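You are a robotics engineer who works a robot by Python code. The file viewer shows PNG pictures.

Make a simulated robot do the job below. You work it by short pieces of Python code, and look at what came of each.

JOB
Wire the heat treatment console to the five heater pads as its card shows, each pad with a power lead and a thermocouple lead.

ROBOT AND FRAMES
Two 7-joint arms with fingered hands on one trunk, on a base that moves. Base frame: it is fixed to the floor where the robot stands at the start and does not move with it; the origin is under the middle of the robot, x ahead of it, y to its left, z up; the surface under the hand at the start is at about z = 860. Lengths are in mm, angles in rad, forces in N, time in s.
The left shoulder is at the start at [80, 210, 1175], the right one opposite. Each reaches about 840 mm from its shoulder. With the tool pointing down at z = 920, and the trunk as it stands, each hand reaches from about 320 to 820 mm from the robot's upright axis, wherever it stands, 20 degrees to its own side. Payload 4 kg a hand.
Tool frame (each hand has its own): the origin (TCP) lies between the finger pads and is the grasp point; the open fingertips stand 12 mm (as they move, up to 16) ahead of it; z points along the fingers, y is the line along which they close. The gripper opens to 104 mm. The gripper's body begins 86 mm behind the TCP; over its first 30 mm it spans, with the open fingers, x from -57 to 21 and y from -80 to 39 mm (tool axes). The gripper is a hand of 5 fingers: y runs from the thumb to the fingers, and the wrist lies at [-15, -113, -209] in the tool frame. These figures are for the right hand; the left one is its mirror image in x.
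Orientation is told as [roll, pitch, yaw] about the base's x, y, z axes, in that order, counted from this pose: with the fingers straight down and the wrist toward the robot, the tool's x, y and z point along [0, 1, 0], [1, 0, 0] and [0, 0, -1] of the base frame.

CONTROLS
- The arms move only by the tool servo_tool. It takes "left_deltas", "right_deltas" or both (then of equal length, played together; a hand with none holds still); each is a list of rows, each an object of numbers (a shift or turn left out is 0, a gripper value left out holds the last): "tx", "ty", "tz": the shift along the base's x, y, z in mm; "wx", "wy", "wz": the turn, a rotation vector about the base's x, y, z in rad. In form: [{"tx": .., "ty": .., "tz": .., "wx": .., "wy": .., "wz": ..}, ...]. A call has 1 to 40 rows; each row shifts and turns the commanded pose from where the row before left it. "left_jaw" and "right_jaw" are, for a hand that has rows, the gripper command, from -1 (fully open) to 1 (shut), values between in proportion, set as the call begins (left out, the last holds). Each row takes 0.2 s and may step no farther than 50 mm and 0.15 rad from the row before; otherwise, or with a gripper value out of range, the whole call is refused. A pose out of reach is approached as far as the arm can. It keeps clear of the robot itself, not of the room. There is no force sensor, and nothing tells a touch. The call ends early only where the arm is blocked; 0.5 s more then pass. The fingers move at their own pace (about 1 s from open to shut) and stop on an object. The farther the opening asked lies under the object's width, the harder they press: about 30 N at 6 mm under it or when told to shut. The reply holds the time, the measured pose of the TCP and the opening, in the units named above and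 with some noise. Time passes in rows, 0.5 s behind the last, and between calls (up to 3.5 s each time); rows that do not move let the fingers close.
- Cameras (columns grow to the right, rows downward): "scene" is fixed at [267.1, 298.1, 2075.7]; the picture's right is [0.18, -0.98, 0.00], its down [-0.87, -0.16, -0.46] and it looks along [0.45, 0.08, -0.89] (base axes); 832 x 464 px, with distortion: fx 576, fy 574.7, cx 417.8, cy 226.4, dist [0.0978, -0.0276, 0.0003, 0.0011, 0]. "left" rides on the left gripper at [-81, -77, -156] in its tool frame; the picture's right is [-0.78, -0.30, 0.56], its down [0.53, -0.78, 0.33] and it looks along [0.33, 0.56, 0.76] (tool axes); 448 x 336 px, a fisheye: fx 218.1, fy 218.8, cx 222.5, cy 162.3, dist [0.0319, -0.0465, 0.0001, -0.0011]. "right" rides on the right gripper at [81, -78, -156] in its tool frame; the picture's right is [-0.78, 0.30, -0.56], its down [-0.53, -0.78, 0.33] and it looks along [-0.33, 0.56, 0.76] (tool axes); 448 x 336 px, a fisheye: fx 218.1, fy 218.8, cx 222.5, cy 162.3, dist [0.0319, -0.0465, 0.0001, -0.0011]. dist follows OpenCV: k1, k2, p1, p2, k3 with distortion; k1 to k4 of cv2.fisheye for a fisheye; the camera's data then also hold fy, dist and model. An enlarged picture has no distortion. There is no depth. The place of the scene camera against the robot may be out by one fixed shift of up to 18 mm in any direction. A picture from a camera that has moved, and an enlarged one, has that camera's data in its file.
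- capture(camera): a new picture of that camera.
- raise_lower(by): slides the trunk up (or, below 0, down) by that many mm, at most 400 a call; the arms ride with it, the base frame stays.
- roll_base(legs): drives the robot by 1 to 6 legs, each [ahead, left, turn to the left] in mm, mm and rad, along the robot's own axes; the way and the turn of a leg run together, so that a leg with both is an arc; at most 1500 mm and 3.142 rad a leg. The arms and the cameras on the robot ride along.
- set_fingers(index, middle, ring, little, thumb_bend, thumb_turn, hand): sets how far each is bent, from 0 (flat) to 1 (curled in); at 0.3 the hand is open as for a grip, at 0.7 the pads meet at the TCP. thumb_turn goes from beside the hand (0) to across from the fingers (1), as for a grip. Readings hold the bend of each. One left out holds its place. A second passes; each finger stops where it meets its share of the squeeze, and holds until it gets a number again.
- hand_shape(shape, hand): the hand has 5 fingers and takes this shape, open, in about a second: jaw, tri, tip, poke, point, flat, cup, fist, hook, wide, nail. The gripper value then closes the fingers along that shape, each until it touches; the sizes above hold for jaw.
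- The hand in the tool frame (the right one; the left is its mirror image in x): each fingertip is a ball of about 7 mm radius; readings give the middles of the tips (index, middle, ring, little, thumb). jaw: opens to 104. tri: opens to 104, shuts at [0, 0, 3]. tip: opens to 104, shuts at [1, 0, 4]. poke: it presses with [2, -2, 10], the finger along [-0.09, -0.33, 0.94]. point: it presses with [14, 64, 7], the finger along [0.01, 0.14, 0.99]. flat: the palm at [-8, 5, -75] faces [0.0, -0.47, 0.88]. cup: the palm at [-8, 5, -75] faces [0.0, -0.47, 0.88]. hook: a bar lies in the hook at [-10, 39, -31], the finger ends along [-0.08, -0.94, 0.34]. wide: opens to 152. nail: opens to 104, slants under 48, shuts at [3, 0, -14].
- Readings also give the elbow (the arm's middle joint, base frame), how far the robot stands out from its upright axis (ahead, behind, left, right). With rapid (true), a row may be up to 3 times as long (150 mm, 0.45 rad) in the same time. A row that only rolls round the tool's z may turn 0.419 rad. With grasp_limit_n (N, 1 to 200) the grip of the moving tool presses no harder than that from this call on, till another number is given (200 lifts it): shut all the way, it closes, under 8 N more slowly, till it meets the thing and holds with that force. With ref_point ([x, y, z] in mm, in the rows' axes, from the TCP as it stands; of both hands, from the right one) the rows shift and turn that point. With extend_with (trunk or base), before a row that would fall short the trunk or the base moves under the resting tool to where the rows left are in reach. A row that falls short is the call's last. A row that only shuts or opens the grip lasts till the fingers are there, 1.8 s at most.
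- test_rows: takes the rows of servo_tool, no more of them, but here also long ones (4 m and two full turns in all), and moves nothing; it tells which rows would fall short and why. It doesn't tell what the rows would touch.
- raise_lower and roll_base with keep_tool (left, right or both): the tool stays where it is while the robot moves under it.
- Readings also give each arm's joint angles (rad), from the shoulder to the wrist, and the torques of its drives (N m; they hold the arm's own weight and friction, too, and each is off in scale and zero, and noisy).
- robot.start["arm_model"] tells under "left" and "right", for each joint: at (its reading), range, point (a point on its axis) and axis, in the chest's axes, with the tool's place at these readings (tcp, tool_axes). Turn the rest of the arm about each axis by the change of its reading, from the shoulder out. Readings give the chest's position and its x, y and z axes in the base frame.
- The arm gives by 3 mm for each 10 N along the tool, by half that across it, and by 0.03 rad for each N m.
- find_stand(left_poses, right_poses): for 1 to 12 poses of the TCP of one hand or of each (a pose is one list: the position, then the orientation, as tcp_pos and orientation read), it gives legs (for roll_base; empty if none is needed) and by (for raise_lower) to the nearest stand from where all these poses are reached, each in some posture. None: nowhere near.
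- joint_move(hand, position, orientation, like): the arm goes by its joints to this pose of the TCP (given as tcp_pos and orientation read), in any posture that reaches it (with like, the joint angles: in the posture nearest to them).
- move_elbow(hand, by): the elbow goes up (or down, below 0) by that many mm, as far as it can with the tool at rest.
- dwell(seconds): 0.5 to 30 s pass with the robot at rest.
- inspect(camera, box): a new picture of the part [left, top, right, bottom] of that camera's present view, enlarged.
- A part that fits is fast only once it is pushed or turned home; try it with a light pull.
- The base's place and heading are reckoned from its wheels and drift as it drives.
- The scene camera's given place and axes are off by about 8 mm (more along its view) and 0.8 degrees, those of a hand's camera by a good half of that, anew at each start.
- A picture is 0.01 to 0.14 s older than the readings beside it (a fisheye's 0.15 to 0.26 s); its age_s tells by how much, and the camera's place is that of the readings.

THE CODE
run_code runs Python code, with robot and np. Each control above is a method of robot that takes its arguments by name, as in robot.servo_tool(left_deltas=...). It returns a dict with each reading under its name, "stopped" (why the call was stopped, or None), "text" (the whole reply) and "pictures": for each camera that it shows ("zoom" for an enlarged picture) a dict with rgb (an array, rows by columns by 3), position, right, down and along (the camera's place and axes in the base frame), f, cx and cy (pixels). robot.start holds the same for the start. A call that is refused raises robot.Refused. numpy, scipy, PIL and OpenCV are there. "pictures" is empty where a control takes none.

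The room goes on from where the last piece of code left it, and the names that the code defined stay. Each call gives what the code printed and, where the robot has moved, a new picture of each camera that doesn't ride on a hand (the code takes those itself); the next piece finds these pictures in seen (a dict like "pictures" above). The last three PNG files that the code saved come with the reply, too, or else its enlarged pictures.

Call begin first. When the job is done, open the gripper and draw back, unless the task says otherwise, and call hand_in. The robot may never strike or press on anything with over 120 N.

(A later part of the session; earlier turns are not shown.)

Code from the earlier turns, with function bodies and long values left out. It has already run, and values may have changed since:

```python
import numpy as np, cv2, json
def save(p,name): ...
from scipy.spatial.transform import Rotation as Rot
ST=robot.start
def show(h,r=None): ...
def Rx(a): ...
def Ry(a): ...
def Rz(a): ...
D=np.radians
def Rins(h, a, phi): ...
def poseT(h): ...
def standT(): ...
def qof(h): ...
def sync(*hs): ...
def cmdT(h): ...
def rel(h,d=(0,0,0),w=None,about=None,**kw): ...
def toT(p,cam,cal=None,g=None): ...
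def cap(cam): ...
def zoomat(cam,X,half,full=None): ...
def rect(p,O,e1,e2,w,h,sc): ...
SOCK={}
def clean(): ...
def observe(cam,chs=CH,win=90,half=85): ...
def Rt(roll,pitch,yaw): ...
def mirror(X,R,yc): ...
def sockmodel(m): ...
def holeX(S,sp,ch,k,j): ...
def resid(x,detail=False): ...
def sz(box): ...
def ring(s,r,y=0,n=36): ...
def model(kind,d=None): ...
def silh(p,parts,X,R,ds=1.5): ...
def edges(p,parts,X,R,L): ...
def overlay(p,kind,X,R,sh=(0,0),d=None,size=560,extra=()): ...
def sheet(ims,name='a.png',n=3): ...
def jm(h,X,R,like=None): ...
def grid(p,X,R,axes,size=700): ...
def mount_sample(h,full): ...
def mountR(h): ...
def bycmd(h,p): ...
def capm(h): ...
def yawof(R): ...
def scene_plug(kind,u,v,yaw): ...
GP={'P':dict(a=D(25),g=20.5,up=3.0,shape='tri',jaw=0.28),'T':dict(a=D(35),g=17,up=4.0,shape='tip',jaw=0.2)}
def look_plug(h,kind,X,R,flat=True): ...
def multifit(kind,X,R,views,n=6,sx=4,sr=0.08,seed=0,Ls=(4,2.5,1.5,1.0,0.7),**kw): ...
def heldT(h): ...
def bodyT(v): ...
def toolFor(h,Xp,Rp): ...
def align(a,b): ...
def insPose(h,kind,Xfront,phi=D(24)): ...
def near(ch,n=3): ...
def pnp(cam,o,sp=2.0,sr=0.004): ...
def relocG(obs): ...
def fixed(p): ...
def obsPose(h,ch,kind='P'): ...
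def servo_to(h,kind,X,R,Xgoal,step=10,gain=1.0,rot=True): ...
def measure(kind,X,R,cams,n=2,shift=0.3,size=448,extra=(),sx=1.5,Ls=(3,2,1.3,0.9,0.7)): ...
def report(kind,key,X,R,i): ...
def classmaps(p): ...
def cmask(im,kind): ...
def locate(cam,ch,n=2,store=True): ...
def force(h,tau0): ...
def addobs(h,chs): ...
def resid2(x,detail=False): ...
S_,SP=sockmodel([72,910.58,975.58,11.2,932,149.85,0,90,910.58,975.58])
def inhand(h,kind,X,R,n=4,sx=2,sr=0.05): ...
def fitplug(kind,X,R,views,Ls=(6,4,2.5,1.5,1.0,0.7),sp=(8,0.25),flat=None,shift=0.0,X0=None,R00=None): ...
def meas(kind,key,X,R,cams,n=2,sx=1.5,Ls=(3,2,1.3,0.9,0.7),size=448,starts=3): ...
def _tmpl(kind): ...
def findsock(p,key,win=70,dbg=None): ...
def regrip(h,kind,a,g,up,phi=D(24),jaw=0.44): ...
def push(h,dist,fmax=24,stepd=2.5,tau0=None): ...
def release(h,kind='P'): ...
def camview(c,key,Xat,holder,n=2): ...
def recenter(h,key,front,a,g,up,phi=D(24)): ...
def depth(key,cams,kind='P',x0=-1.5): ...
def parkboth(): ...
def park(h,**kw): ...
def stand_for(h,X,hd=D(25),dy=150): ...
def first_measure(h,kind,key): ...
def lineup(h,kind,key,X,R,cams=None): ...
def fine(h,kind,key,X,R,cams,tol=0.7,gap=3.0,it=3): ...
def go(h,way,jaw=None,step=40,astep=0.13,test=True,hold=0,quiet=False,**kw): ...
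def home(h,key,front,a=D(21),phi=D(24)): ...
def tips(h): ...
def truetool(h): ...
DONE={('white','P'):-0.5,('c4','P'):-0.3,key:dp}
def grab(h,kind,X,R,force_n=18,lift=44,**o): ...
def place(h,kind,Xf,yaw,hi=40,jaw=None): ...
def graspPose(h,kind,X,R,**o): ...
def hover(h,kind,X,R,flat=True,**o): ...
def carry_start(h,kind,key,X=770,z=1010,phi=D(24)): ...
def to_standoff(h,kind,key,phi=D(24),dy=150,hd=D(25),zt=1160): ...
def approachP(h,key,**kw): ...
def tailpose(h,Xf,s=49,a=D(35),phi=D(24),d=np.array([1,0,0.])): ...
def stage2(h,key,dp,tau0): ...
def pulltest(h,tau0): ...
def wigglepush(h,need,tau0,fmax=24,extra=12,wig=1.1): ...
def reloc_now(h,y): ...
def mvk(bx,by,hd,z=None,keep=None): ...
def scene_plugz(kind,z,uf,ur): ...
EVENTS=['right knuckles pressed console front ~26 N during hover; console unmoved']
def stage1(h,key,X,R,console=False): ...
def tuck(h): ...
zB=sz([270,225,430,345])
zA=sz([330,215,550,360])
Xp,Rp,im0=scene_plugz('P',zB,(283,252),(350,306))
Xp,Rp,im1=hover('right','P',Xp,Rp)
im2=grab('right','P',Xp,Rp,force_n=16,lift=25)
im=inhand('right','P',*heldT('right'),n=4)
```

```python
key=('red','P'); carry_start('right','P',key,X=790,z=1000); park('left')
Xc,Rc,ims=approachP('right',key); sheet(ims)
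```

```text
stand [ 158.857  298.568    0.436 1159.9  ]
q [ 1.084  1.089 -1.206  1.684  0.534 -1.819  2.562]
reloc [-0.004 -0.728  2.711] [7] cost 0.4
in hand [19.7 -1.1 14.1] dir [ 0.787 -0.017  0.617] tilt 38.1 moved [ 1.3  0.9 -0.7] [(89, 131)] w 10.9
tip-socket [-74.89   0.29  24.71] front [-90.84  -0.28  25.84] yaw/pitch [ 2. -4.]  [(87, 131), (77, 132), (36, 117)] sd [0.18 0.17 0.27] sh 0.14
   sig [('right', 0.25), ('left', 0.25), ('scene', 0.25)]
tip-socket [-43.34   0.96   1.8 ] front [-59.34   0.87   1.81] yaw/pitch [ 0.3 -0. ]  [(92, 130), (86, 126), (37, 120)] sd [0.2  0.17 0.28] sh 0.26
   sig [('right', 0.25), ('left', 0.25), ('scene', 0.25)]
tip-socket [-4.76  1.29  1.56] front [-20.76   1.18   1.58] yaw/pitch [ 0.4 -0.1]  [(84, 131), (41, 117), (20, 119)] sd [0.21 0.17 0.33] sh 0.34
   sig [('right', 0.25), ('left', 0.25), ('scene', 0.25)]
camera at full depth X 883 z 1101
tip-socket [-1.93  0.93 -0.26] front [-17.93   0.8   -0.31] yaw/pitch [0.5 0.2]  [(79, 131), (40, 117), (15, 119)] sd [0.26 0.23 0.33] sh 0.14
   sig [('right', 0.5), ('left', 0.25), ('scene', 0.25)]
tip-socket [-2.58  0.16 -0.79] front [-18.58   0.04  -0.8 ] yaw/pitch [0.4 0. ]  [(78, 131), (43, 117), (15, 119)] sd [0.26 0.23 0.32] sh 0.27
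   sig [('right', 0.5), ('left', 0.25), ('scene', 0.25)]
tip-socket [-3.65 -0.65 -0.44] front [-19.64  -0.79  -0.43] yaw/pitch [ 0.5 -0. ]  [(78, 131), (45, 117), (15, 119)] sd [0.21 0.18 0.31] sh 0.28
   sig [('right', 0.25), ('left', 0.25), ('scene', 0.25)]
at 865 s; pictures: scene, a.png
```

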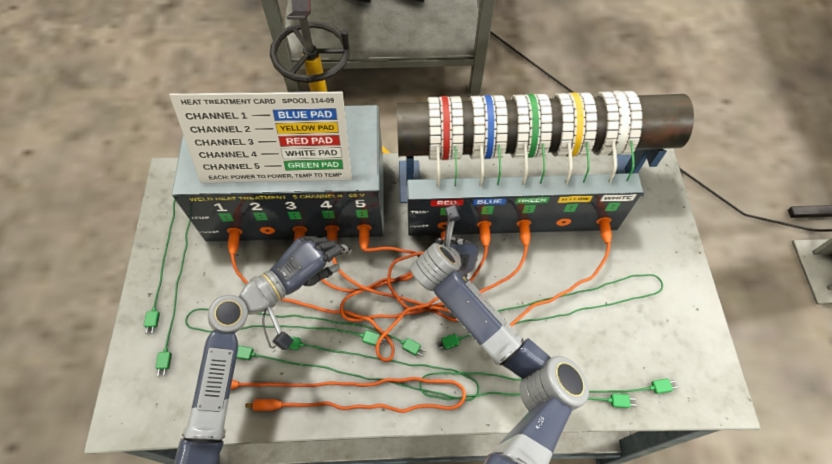

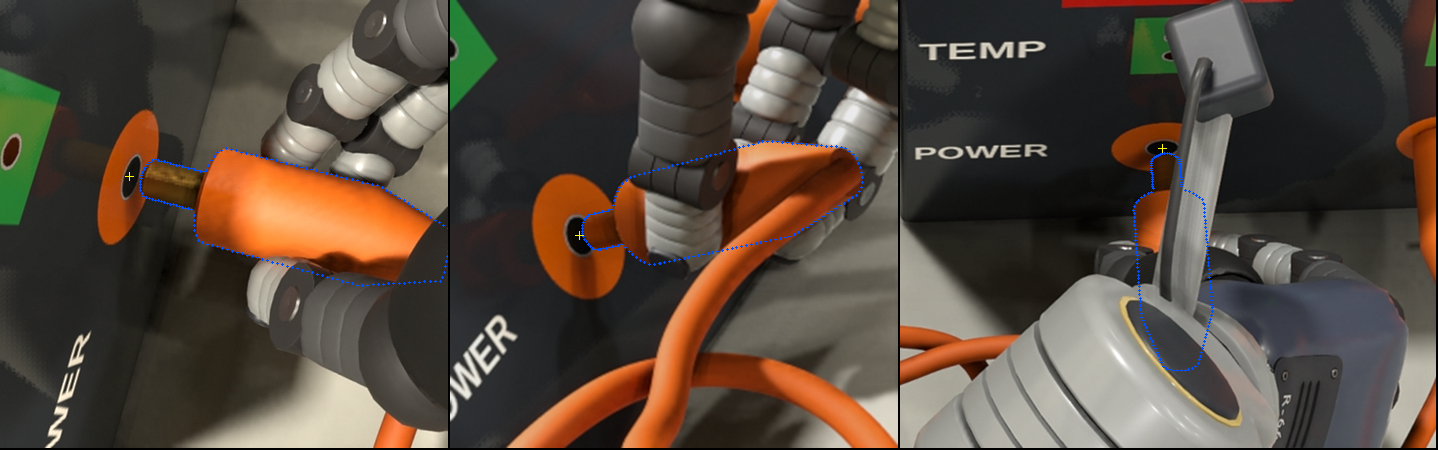

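```python
dp,tau0,ims=stage1('right',key,Xc,Rc); sheet(ims+[zoomat('right',SOCK[key]-[20,0,0],50)['rgb']])
```

```text
push 2.5:2.3/-1N 5.0:4.5/2N 7.5:6.4/3N 10.0:8.6/4N 10.6:8.7/2N F [ 2.5  0.5 -1.2] w 10.9
push 2.0:1.3/4N 4.0:1.8/9N 6.0:5.0/5N 8.0:6.5/7N 9.0:6.9/9N F [ 9.3 -0.7 -2.5] w 10.9
camera [ 878.654  144.48  1100.276]
tip-socket [ 9.18  0.29 -0.03] front [-6.81 -0.19  0.1 ] yaw/pitch [ 1.7 -0.5]  [(34, 116), (10, 118)] sd [0.41 0.2  0.27] sh 0.21
at 872 s; pictures: scene, a.png
```

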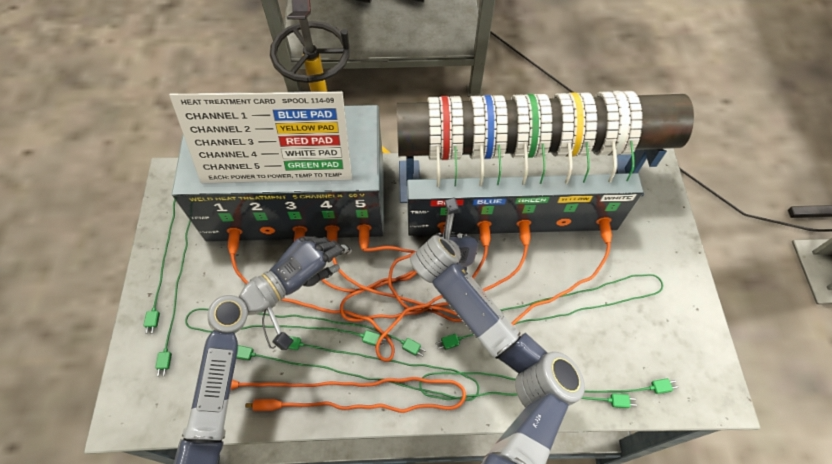

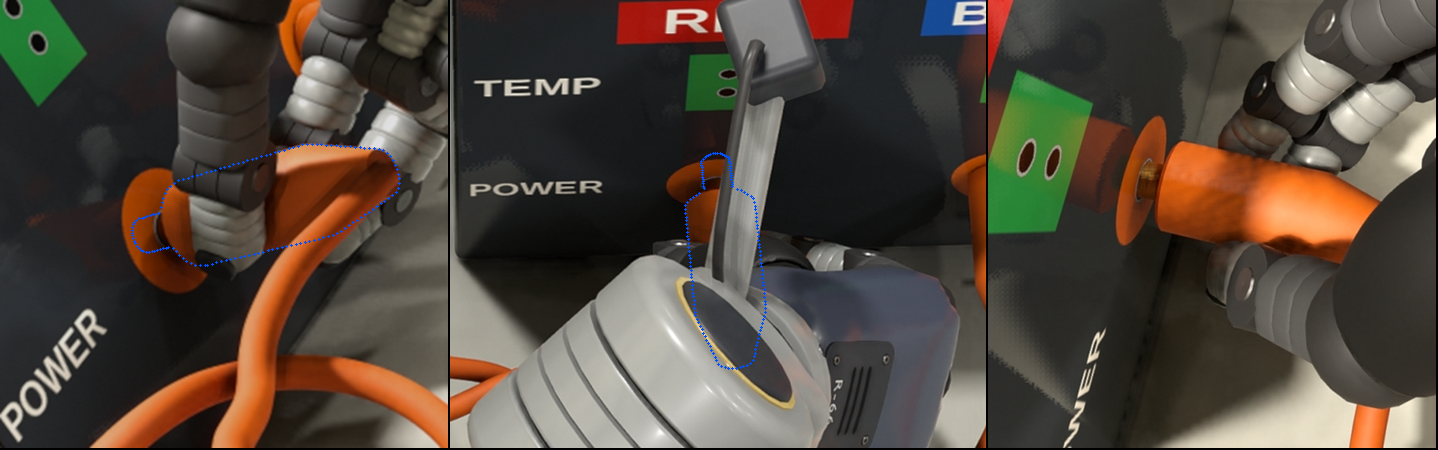

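```python
rel('right',hold=1,grasp_limit_n=28,test=False)
wigglepush('right',6.8,tau0,extra=7,fmax=22,wig=0.9)
dp,ims=depth(key,['left','right']); sheet(ims); print(tips('right'))
```

```text
push 2.5:0.7/14N 4.0:1.6/17N 5.5:2.4/14N 7.0:2.5/19N 8.5:6.9/12N 10.0:6.7/15N 11.5:10.6/11N 13.0:12.8/14N 14.5:9.4/20N w 9.6 [-3.4, -10.4, 0.8]
tip-socket [16.03  0.42  0.24] front [ 0.04 -0.19  0.07] yaw/pitch [2.2 0.6]  [(32, 115), (42, 133)] sd [0.45 0.24 0.26] sh 0.59
[[7.3, 12.6, 3.7], [-10.6, 2.5, -0.1], [-3.4, -10.4, 0.8]]
at 881 s; pictures: scene, a.png
```

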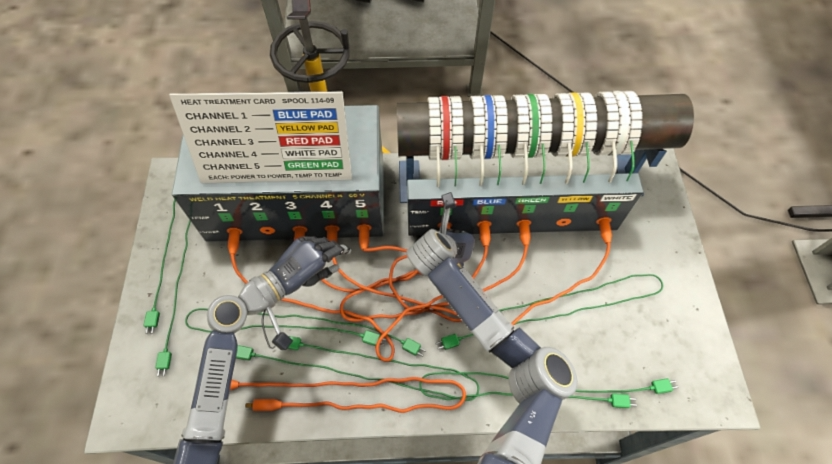

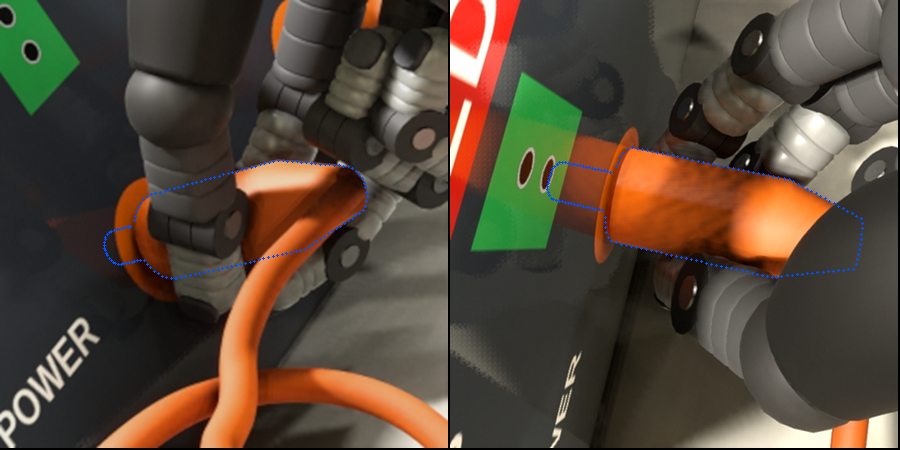

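```python
pulltest('right',tau0); rel('right',jaw=0.3,hold=4,test=False); print(tips('right'))
upv=Rx(D(24))@[0,0,1.]; rel('right',upv*30+[-4,0,0],step=6); rel('right',upv*30+[-55,0,15],step=20,hold=1)
dp,ims=depth(key,['left','right']); DONE[key]=dp; sheet(ims)
tuck('right'); tuck('left'); print(DONE)
```

```text
pull 5.0/5N 8.8/-3N
[[9.1, 25.0, 3.7], [-9.2, 25.3, 3.8], [0.5, -27.2, 3.3]]
tip-socket [15.48  0.27  0.06] front [-0.52 -0.07  0.28] yaw/pitch [ 1.2 -0.8]  [(52, 115), (72, 127)] sd [0.21 0.18 0.21] sh 0.1
{('white', 'P'): -0.5, ('c4', 'P'): -0.3, ('c1', 'P'): np.float64(-0.6248744107469975), ('blue', 'P'): np.float64(-0.5766464036230445), ('green', 'P'): np.float64(-0.24567259406751418), ('c5', 'P'): np.float64(0.3979010111951311), ('c3', 'P'): np.float64(-0.1104637190203448), ('red', 'P'): np.float64(-0.5176409415133776)}
at 899 s; pictures: scene, a.png
```

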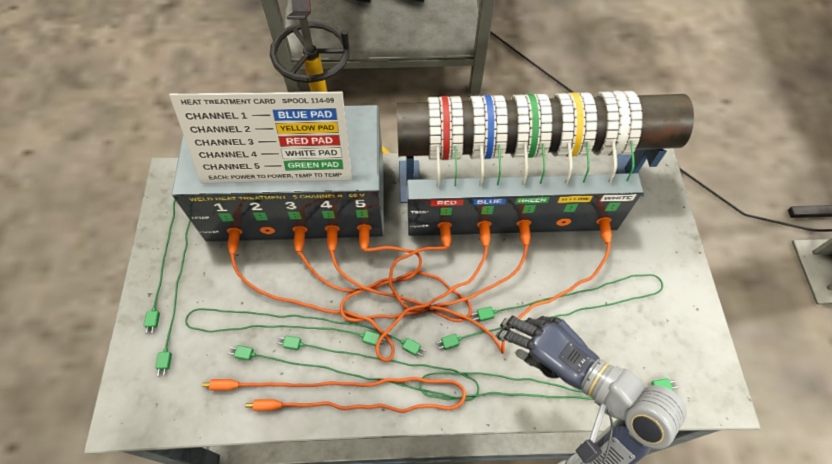

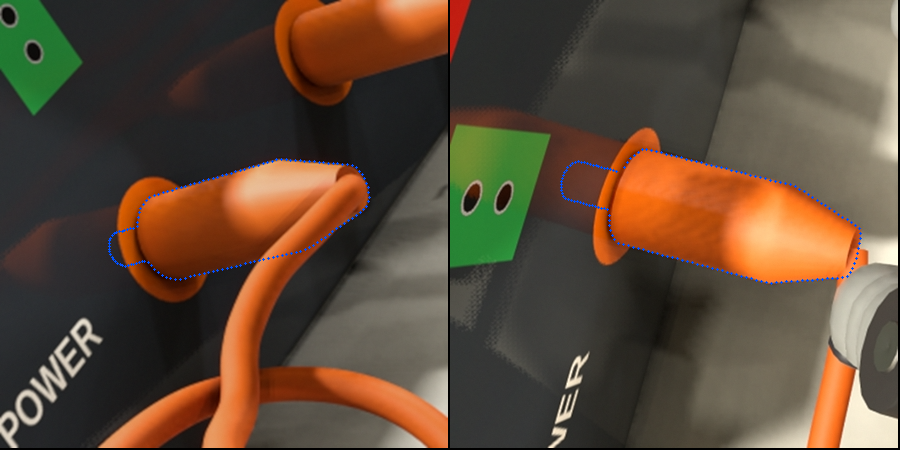

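```python
Xp,Rp,im0=scene_plug('P',222,385,90)
GP['P'].update(a=D(18),g=21,up=1.0,jaw=0.38)
park('right'); park('left'); mvk(100,Xp[1]+130,D(25),1200)
Xp,Rp,im1=hover('right','P',Xp,Rp); show('right')
im2=grab('right','P',Xp,Rp,force_n=16); sheet([im0,im1,im2])
```

```text
scene plug [604.924 638.796 871.55 ] 87.81663097138566 [(123, 130)]
stand [ 110.837  757.303    0.427 1197.3  ]
hover [ 4.041 -8.909 -0.024] 0.0 [(96, 134)]
hover2 [-0.292  0.368 -0.203] [(100, 135)] at [608.673 630.254 871.323] [0.038 0.999 0.003]
right tcp [473.2, 696.6, 904.0] ori [0.315, 0.002, 0.15] w 33.3 q [1.658, 0.161, -0.998, 2.145, 0.478, -1.576, 0.12]
down [1.058 0.997 2.042] [ 0.908  0.318 -3.309]
w 17.1 [0.903 0.721 1.642]
tips [[8.6, 14.7, 4.4], [-7.6, 15.0, 4.0], [1.8, -16.8, 3.4]]
in hand [19.2 -0.3 10.7] dir [ 0.954 -0.02   0.299] tilt 17.4 moved [-0.3  0.6 -2.2] [(94, 133)] w 16.7
at 918 s; pictures: scene, a.png
```

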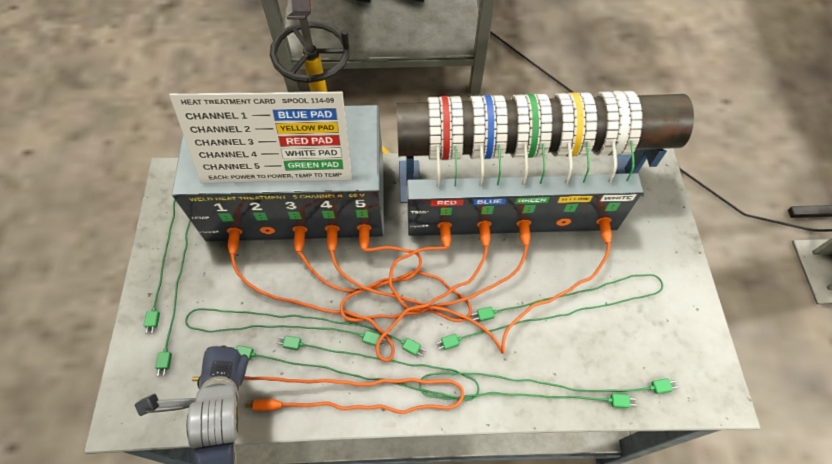

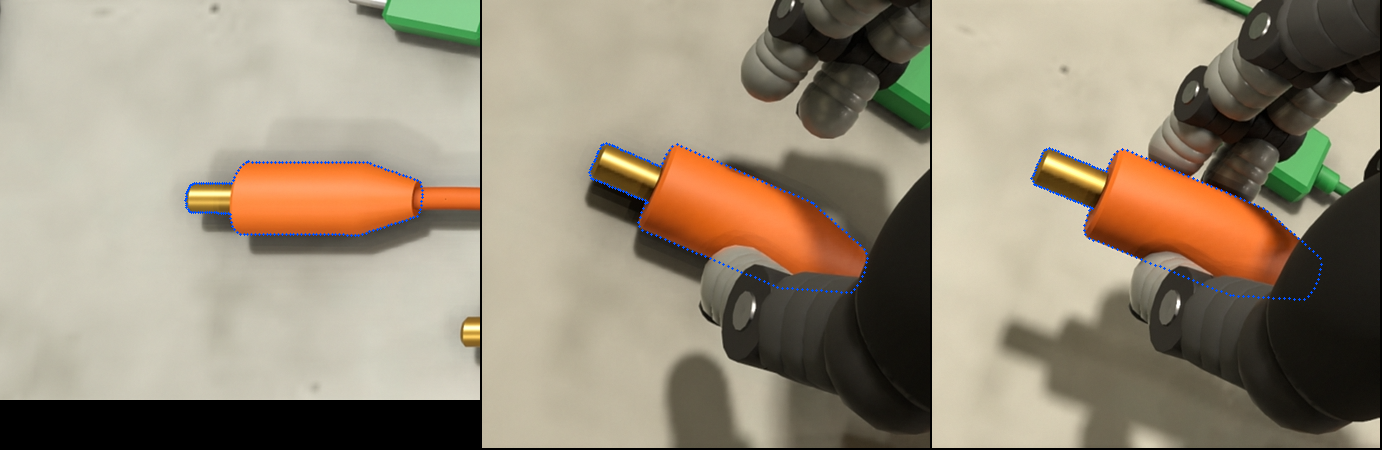

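```python
key=('c2','P')
go('right',[([660,605,1010],None)],step=20); go('right',[([730,585,1030],None)],step=20); print(qof('right'))
mvk(160,698,D(25),1160); go('right',[([780,548,1000],insPose('right','P',SOCK[key])[1])],step=20,astep=0.1)
Xc,Rc,ims=approachP('right',key); sheet(ims)
```

```text
[ 1.157  0.895 -0.632  1.745  0.784 -1.679  0.454]
stand [ 158.176  697.914    0.427 1161.2  ]
q [ 1.059  1.389 -1.332  1.461  1.014 -1.784  2.452]
reloc [-0.004  4.042 -4.569] [7] cost 0.3
in hand [19.4 -1.5 10.3] dir [ 0.964 -0.054  0.26 ] tilt 15.1 moved [0.1 0.9 0.9] [(93, 132)] w 16.2
tip-socket [-82.14   7.64  30.47] front [-98.11   7.38  29.61] yaw/pitch [1.  3.1]  [(92, 132), (101, 138), (9, 125)] sd [0.17 0.18 0.25] sh 0.35
   sig [('right', 0.25), ('left', 0.25), ('scene', 0.25)]
tip-socket [-41.53   1.01   1.14] front [-57.52   1.09   1.53] yaw/pitch [-0.3 -1.4]  [(94, 133), (108, 126), (0, 121)] sd [0.2  0.22 0.27] sh 0.13
   sig [('right', 0.25), ('left', 0.25), ('scene', 0.25)]
tip-socket [-4.66  0.77 -1.05] front [-20.65   0.32  -0.83] yaw/pitch [ 1.6 -0.8]  [(36, 134), (70, 119), (0, 118)] sd [0.58 0.64 0.43] sh 0.62
   sig [('right', 1.2), ('left', 0.25), ('scene', 0.25)]
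camera at full depth X 956 z 1100
tip-socket [-2.31 -0.24  0.47] front [-18.31  -0.14   0.26] yaw/pitch [-0.4  0.8]  [(34, 132), (69, 117), (0, 121)] sd [0.59 0.66 0.43] sh 0.68
   sig [('right', 1.2), ('left', 0.25), ('scene', 0.25)]
at 939 s; pictures: scene, a.png
```

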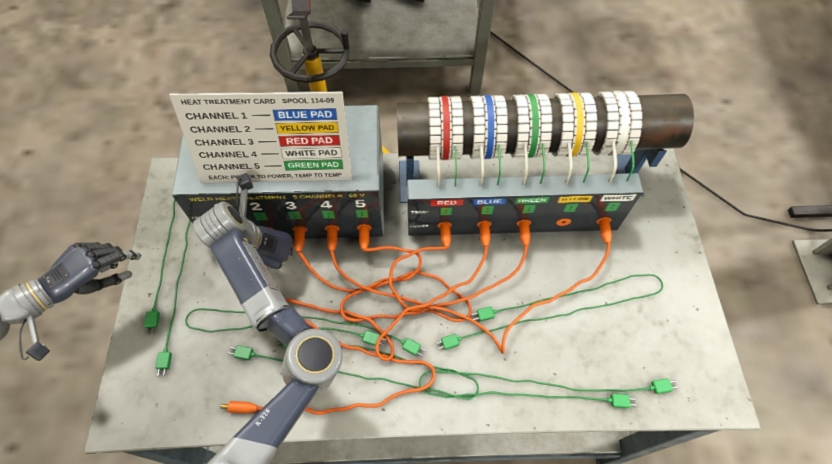

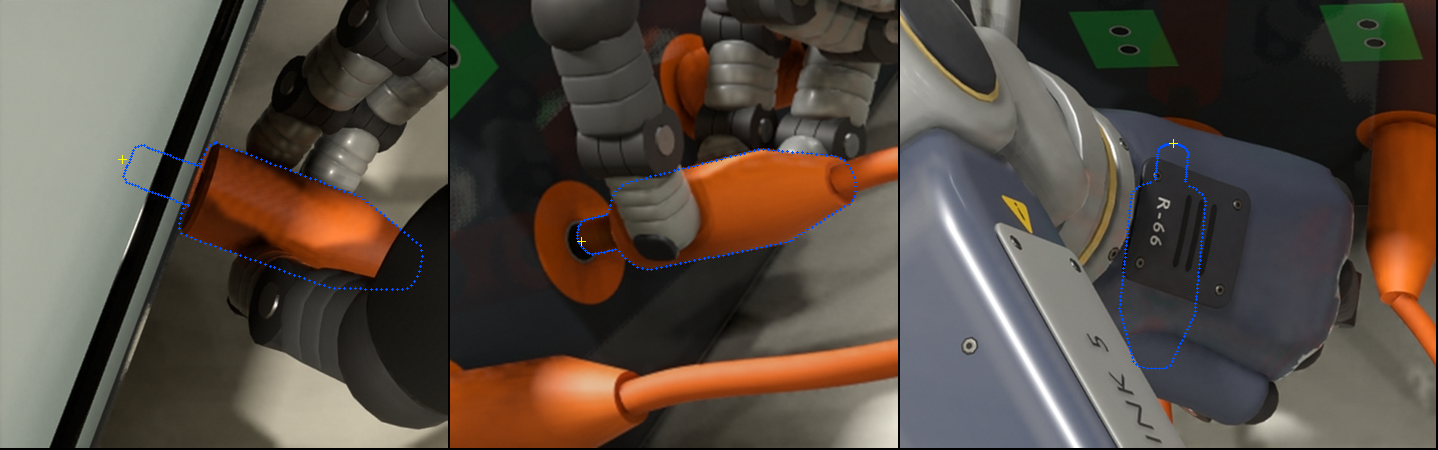

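```python
dp,tau0,ims=stage1('right',key,Xc,Rc,console=True)
if dp>-9.5: dp,ims2=stage2('right',key,dp,tau0); ims+=ims2
sheet(ims,n=2)
```

```text
push 2.5:1.3/1N 5.0:5.2/3N 7.5:5.4/3N 9.3:7.6/4N F [4.3 0.6 1.3] w 17.1
camera now [ 932.677  543.245 1102.416] [4.9   0.974 0.74 ]
push 2.0:2.7/6N 4.0:4.8/7N 6.0:6.9/12N 8.0:6.9/14N F [14.1  1.5 -0. ] w 13.5
camera [ 939.561  541.958 1102.775]
tip-socket [8.19 0.04 0.  ] front [-7.81  0.17 -0.16] yaw/pitch [-0.5  0.6]  [(64, 117), (0, 121)] sd [0.73 0.28 0.23] sh 0.14
tip-socket [10.78  0.1   0.26] front [-5.21 -0.18 -0.17] yaw/pitch [1.  1.6]  [(68, 116), (71, 130)] sd [0.23 0.18 0.21] sh 0.21
[[1.5, 9.5, 3.9], [-7.5, -3.0, -58.9], [0.5, -11.8, 1.8]] 5.8
push 2.5:0.5/6N 5.0:1.0/11N 7.5:1.8/15N 9.0:0.9/16N 10.5:3.2/17N 12.0:5.5/16N 13.5:5.6/19N 15.0:5.9/21N w 5.8 [-1.8, -11.0, 2.2]
tip-socket [16.01  0.21  0.38] front [ 0.02  0.04 -0.07] yaw/pitch [0.6 1.6]  [(52, 116), (60, 130)] sd [0.3  0.23 0.22] sh 0.18
pull 5.0/11N 10.0/2N 12.5/-5N
tip-socket [15.89  0.03  0.23] front [-0.11 -0.1  -0.07] yaw/pitch [0.5 1.1]  [(60, 116), (70, 126)] sd [0.23 0.18 0.22] sh 0.25
at 973 s; pictures: scene, a.png
```

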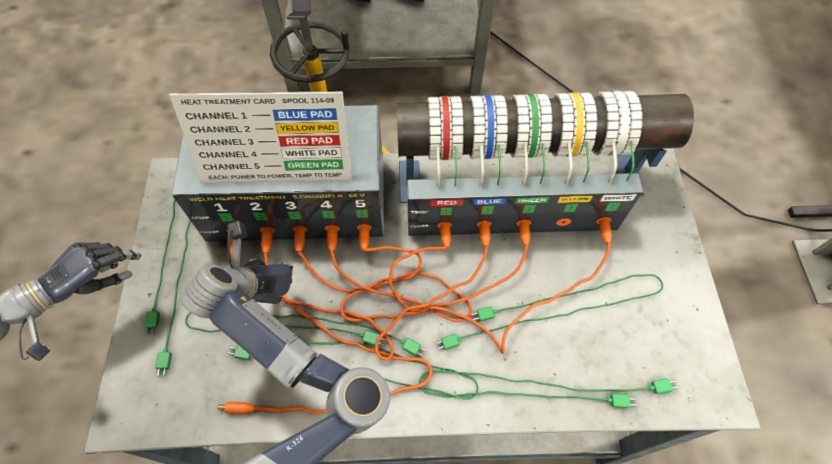

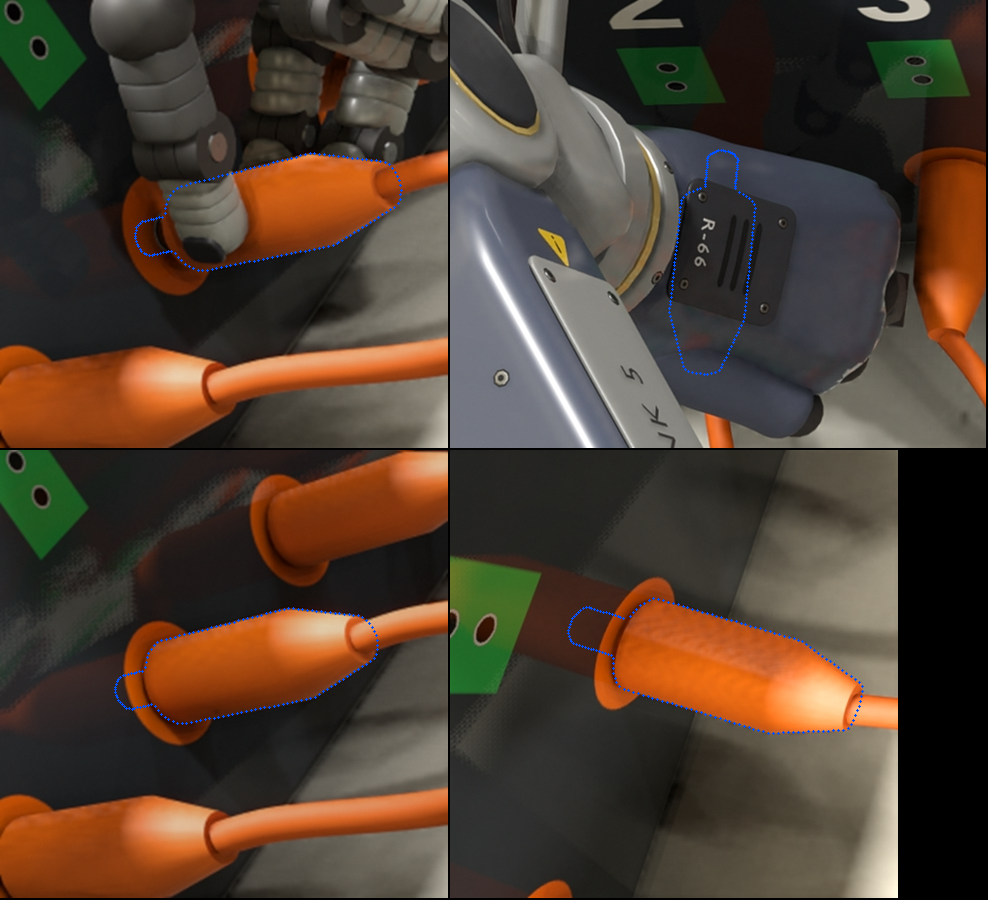

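```python
tuck('left'); rel('right',(-30,-60,80)); go('right',[([760,300,1080],Rz(D(25))@Rt(0,-0.7,0.4))]); zB=sz([200,300,500,430]); save(zB,'b.png')
Xp,Rp,im0=scene_plug('P',240,408,90)
park('right'); mvk(20,Xp[1]+90,D(25),1160)
GP['P'].update(a=D(15),g=21,up=1.0,jaw=0.38)
Xp,Rp,im1=hover('right','P',Xp,Rp); show('right')
im2=grab('right','P',Xp,Rp,force_n=16); sheet([im0,im1,im2])
```

```text
scene plug [559.667 602.585 871.558] 84.71324043852147 [(119, 130)]
stand [  27.766  695.915    0.431 1161.2  ]
hover [ 0.965 -0.71  -0.007] 0.4 [(104, 134)]
hover2 [ 0.571 -1.385  0.037] [(100, 133)] at [561.203 600.491 871.588] [0.09  0.996 0.001]
right tcp [433.2, 654.3, 902.5] ori [0.259, 0.002, 0.098] w 32.1 q [1.536, 0.745, -1.34, 2.108, 0.586, -1.475, 0.81]
down [-0.954  1.193  2.43 ] [-4.683 -1.025 -1.764]
w 17.9 [-1.114  1.426  2.23 ]
tips [[8.7, 13.6, 3.4], [-9.0, 15.3, 3.2], [-0.1, -17.1, 2.8]]
in hand [19.2 -0.7  8.5] dir [ 0.971 -0.043  0.235] tilt 13.6 moved [-0.7 -0.1 -1.3] [(95, 132)] w 16.6
at 1001 s; pictures: scene, b.png, a.png
```

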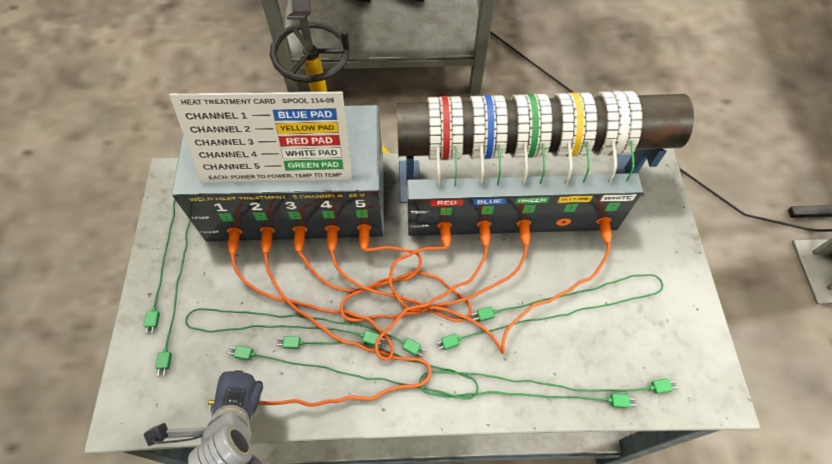

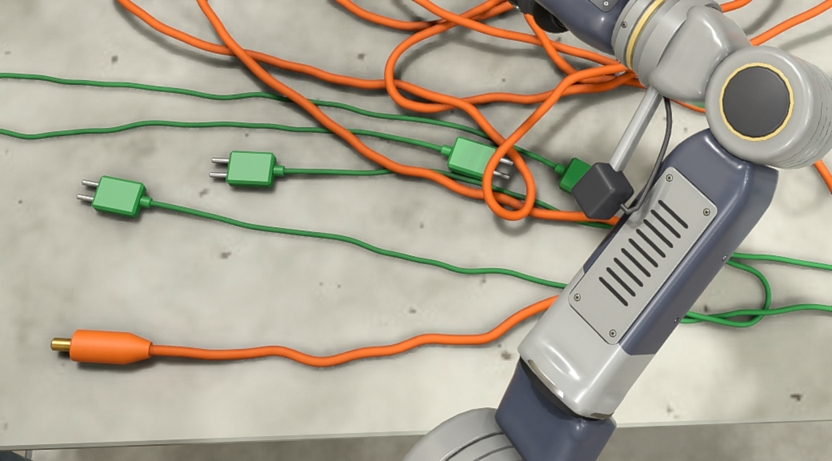

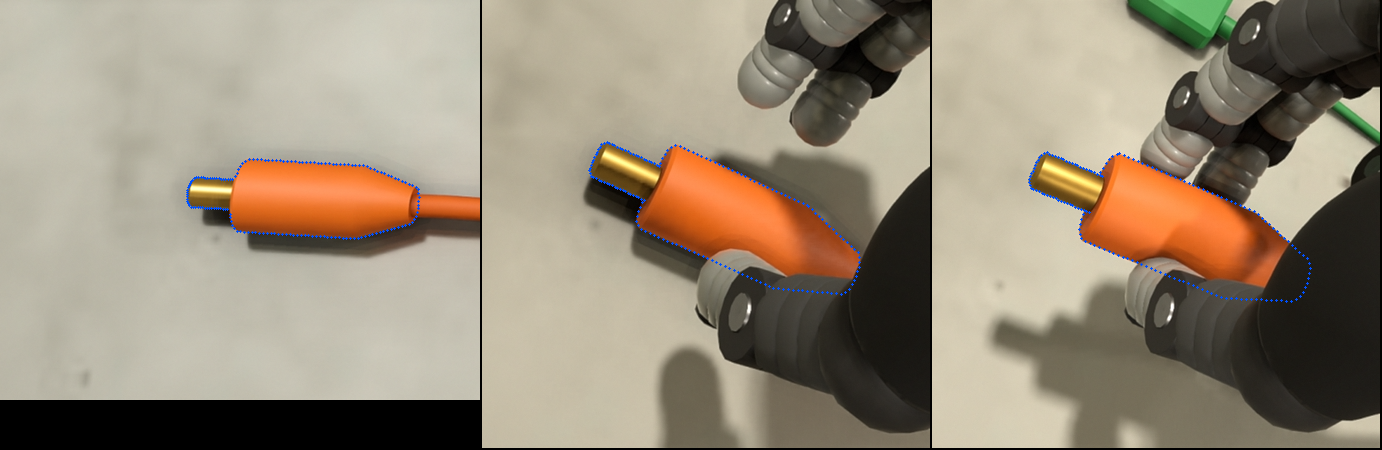

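```python
key=('yellow','P')
go('right',[([600,565,1040],None)],step=20); go('right',[([640,546,1060],insPose('right','P',SOCK[key])[1])],step=20,astep=0.1); print(qof('right'))
mvk(90,350,D(25),1160); save(sz([200,215,620,430]),'a.png')
mvk(160,120,D(25),1160); save(sz([200,215,620,430]),'b.png'); print(tips('right'),cmdT('right')[0])
```

```text
[ 1.091  1.763 -1.309  1.471  1.442 -1.913  2.498]
stand [  87.401  346.907    0.429 1160.9  ]
stand [ 160.702  123.215    0.421 1160.8  ]
[[7.8, 13.8, 4.4], [-9.7, 14.3, 3.2], [0.2, -16.3, 3.5]] [ 773.215  -27.221 1060.7  ]
at 1012 s; pictures: scene, a.png, b.png
```

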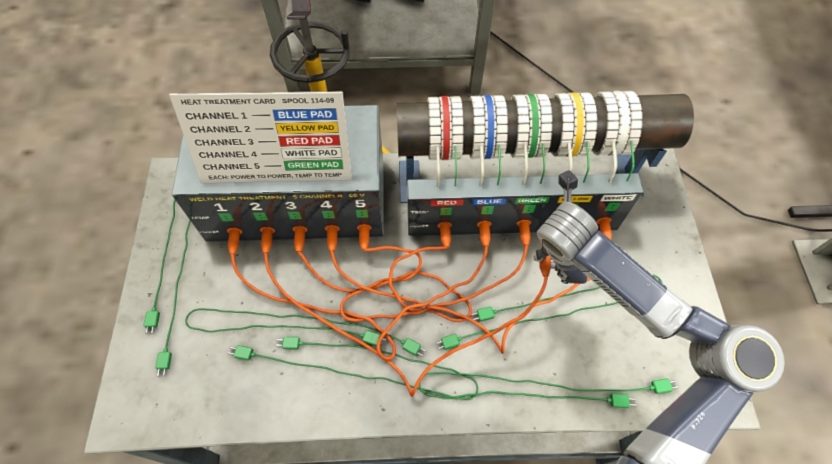

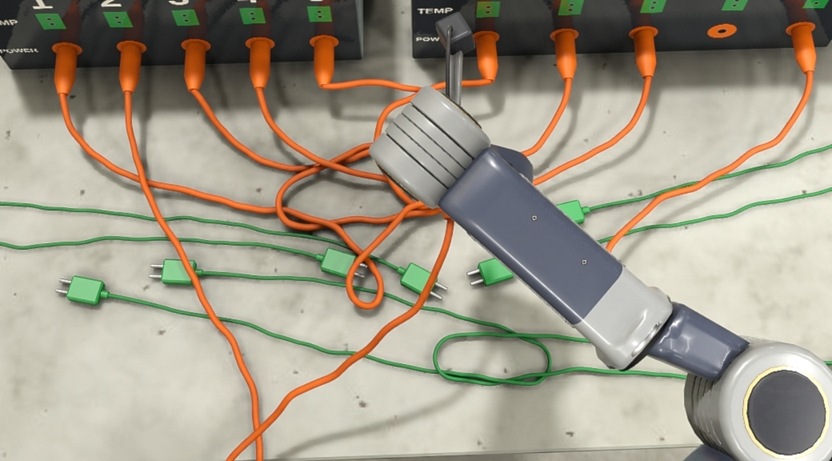

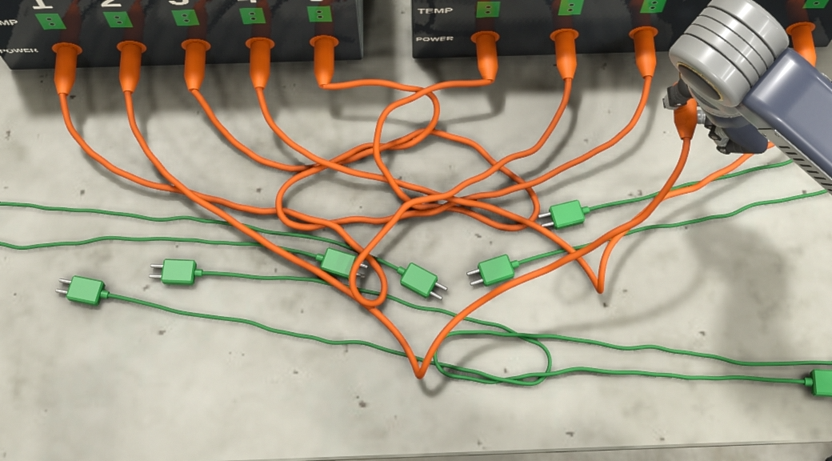

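```python
rel('right',(0,0,-50),step=20)
Xc,Rc,ims=approachP('right',key); sheet(ims)
```

```text
stand [ 159.901   30.394    0.439 1158.6  ]
q [ 1.061  1.634 -1.599  1.393  1.346 -1.606  2.494]
reloc [-0.008  2.667  4.366] [7] cost 7.8
in hand [20.1  1.5  7.1] dir [ 0.958 -0.092  0.273] tilt 15.8 moved [ 0.4 -2.7  0.6] [(7, 130)] w 15.2
tip-socket [-81.42  -1.67  29.99] front [-96.85  -3.2   26.03] yaw/pitch [ 5.5 14.2]  [(7, 125), (0, 146), (7, 131)] sd [0.64 0.57 1.78] sh 0.2
   sig [('right', 0.5), ('left', 0.25), ('scene', 0.25)]
tip-socket [-42.75  -8.23   8.27] front [-58.26  -4.92   6.16] yaw/pitch [-11.9   7.6]  [(20, 119), (0, 122), (7, 125)] sd [0.66 0.53 1.4 ] sh 0.42
   sig [('right', 1.2), ('left', 0.25), ('scene', 0.25)]
tip-socket [-4. -0. -0.] front [-20.   0.   0.] yaw/pitch [-0. -0.]  [(0, 112), (0, 120), (0, 125)] sd [8. 8. 8.] sh 0.0
   sig [('right', 1.2), ('left', 0.5), ('scene', 0.25)]
camera at full depth X 1029 z 1070
at 1033 s; pictures: scene, a.png
```

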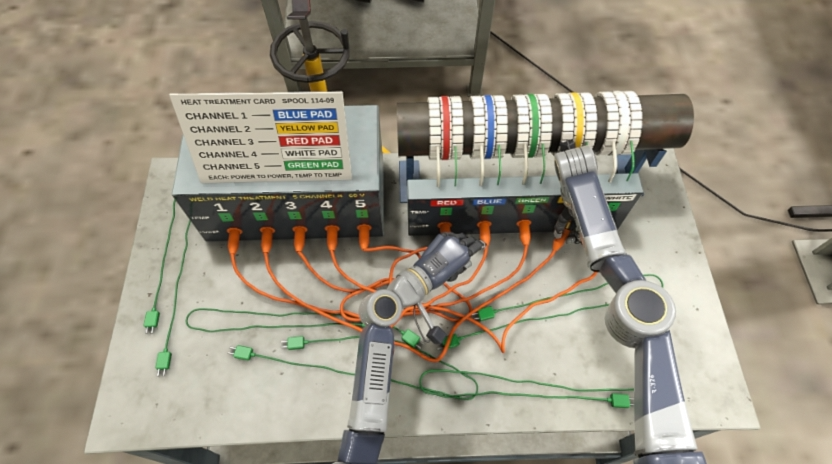

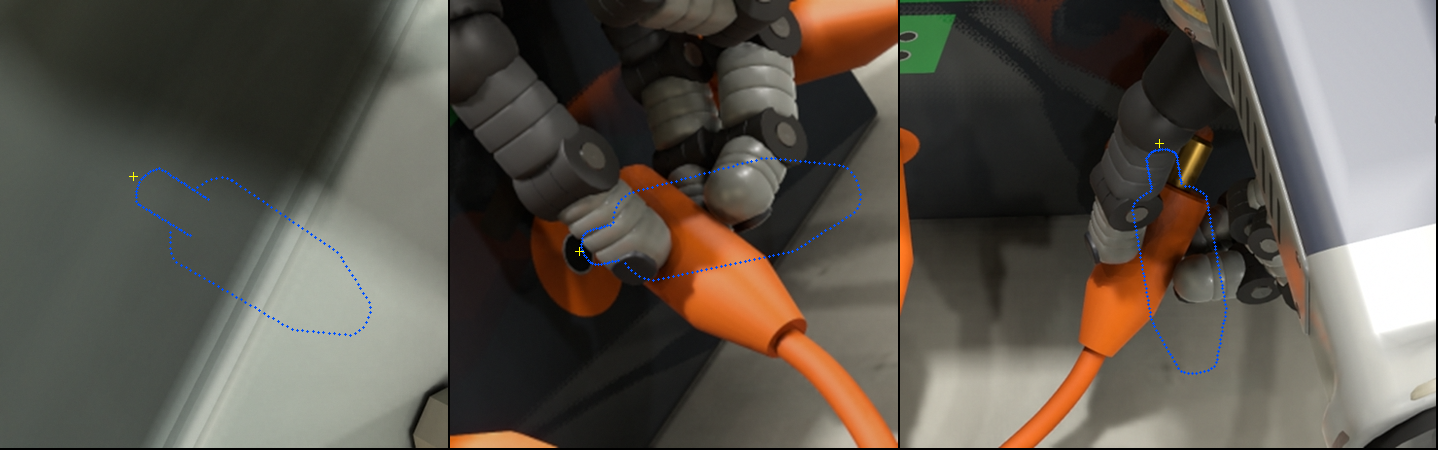

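```python
print('lag',poseT('right')[0]-cmdT('right')[0],Rot.from_matrix(poseT('right')[1]@cmdT('right')[1].T).as_rotvec(),cap('right')['position']); tau_c=np.array(ST['right_joint torques'])
rel('right',(-20,0,5),step=8,hold=1); print('force was',-force('right',tau_c))
go('right',[(SOCK[key]+[-125,10,35],Rins('right',D(15),D(24)))],step=15,astep=0.06,hold=2); print(tips('right'),ST['right_gripper_width'])
_meas=meas
def meas(kind,key,X,R,cams,n=2,sx=1.5,Ls=(3,2,1.3,0.9,0.7),size=448,starts=3):
    vs=[v for v in (camview(c,key,X-R[:,0]*8,None,n) for c in cams) if v is not None]
    for v in vs: v['inpanel']=X[0]+14>932
    X2,R2,i=multifit(kind,X,R,vs,n=starts,sx=sx,sr=0.03,Ls=Ls)
    if max(a for a,b in i['inl'])<35: X2,R2,i=multifit(kind,X,R,vs,n=10,sx=3,sr=0.12,Ls=(5,3,2,1.3,0.9,0.7))
    ex=[SOCK[key]] if kind=='P' else [SOCK[key]+[0,0,SP/2],SOCK[key]-[0,0,SP/2]]
    report(kind,key,X2,R2,i); print('   sig',[(v['cam'],v['sig']) for v in vs])
    ims=[overlay(v,kind,X2,R2,sh,size=size,extra=ex) for v,sh in zip(vs,i['sh'])]
    if max(a for a,b in i['inl'])<30 or np.degrees(np.arccos(np.clip(R2[0,0],-1,1)))>16: sheet(ims); raise RuntimeError('poor fit or large skew')
    return X2,R2,ims
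Xt,Rt_=cmdT('right'); vs=[zoomat(c,Xt,60 if c!='scene' else 80) for c in ('right','left','scene')]; sheet([v['rgb'] for v in vs]); save(sz([400,80,700,250]),'b.png')
```

```text
lag [-0.254  2.442  1.162] [-0.     0.002 -0.005] [1009.34   -99.151 1069.733]
force was [-0.153 -2.626  0.863]
[[7.8, 14.9, 3.4], [-8.7, 11.2, 2.2], [0.3, -15.7, 2.7]] 14.9
at 1040 s; pictures: scene, a.png, b.png
```

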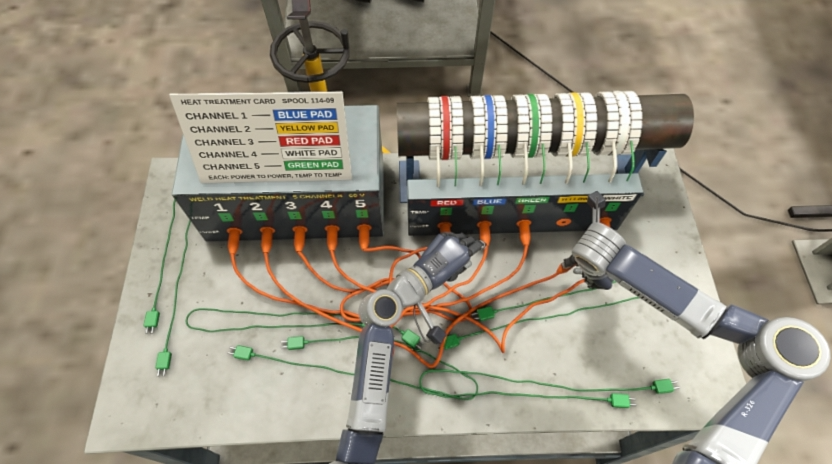

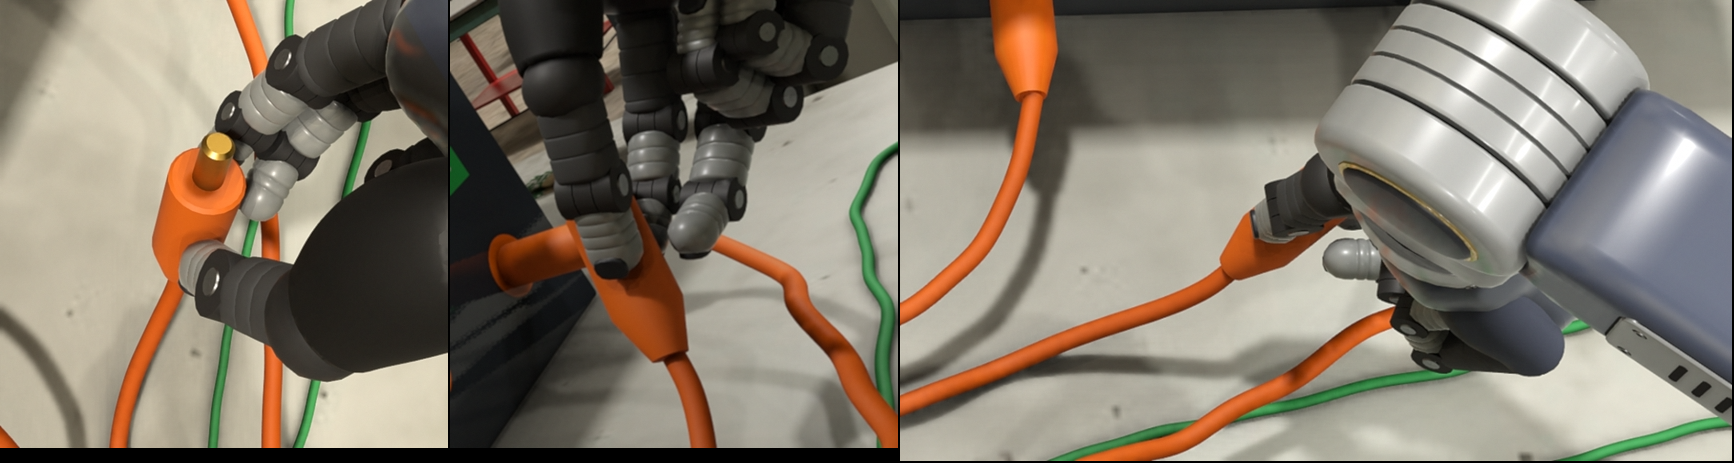

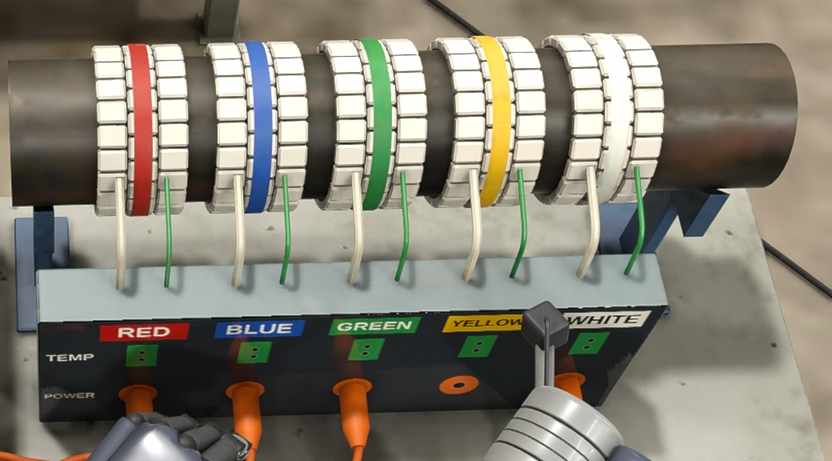

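```python
EVENTS.append('yellow power plug swung in fingers; hand tilted near pad block, no contact force')
go('left',[([700,330,1080],Rt(0,-0.8,-0.5))]); tuck('left')
save(sz([300,250,600,410]),'b.png')
Xt,Rt_=cmdT('right'); vs=[zoomat(c,Xt,60 if c!='scene' else 80) for c in ('right','scene')]
vs[0]['sig']=2; vs[1]['sig']=0.3
best=None
for yw in (-30,-55,-75):
  for pt in (-30,-45,-60):
    R=Rz(D(yw))@Ry(D(pt)); X,R,i=fitplug('P',Xt+Rt_@[4,0,4]+R[:,0]*16,R,vs,Ls=(7,5,3,2,1.3,0.8),sp=(8,0.4))
    if best is None or sum(a for a,b in i['inl'])>best[0]: best=(sum(a for a,b in i['inl']),X,R,i)
_,X,R,i=best; print(X,R[:,0],i['inl']); sheet([overlay(v,'P',X,R,s_,size=448) for v,s_ in zip(vs,i['sh'])]); print(Rt_.T@(X-Xt),Rt_.T@R[:,0])
```

```text
[ 819.577 -116.333  959.021] [ 0.206 -0.511  0.835] [(63, 93), (43, 125)]
[ 15.977   0.182 -11.034] [ 0.45   0.127 -0.884]
at 1046 s; pictures: scene, b.png, a.png
```

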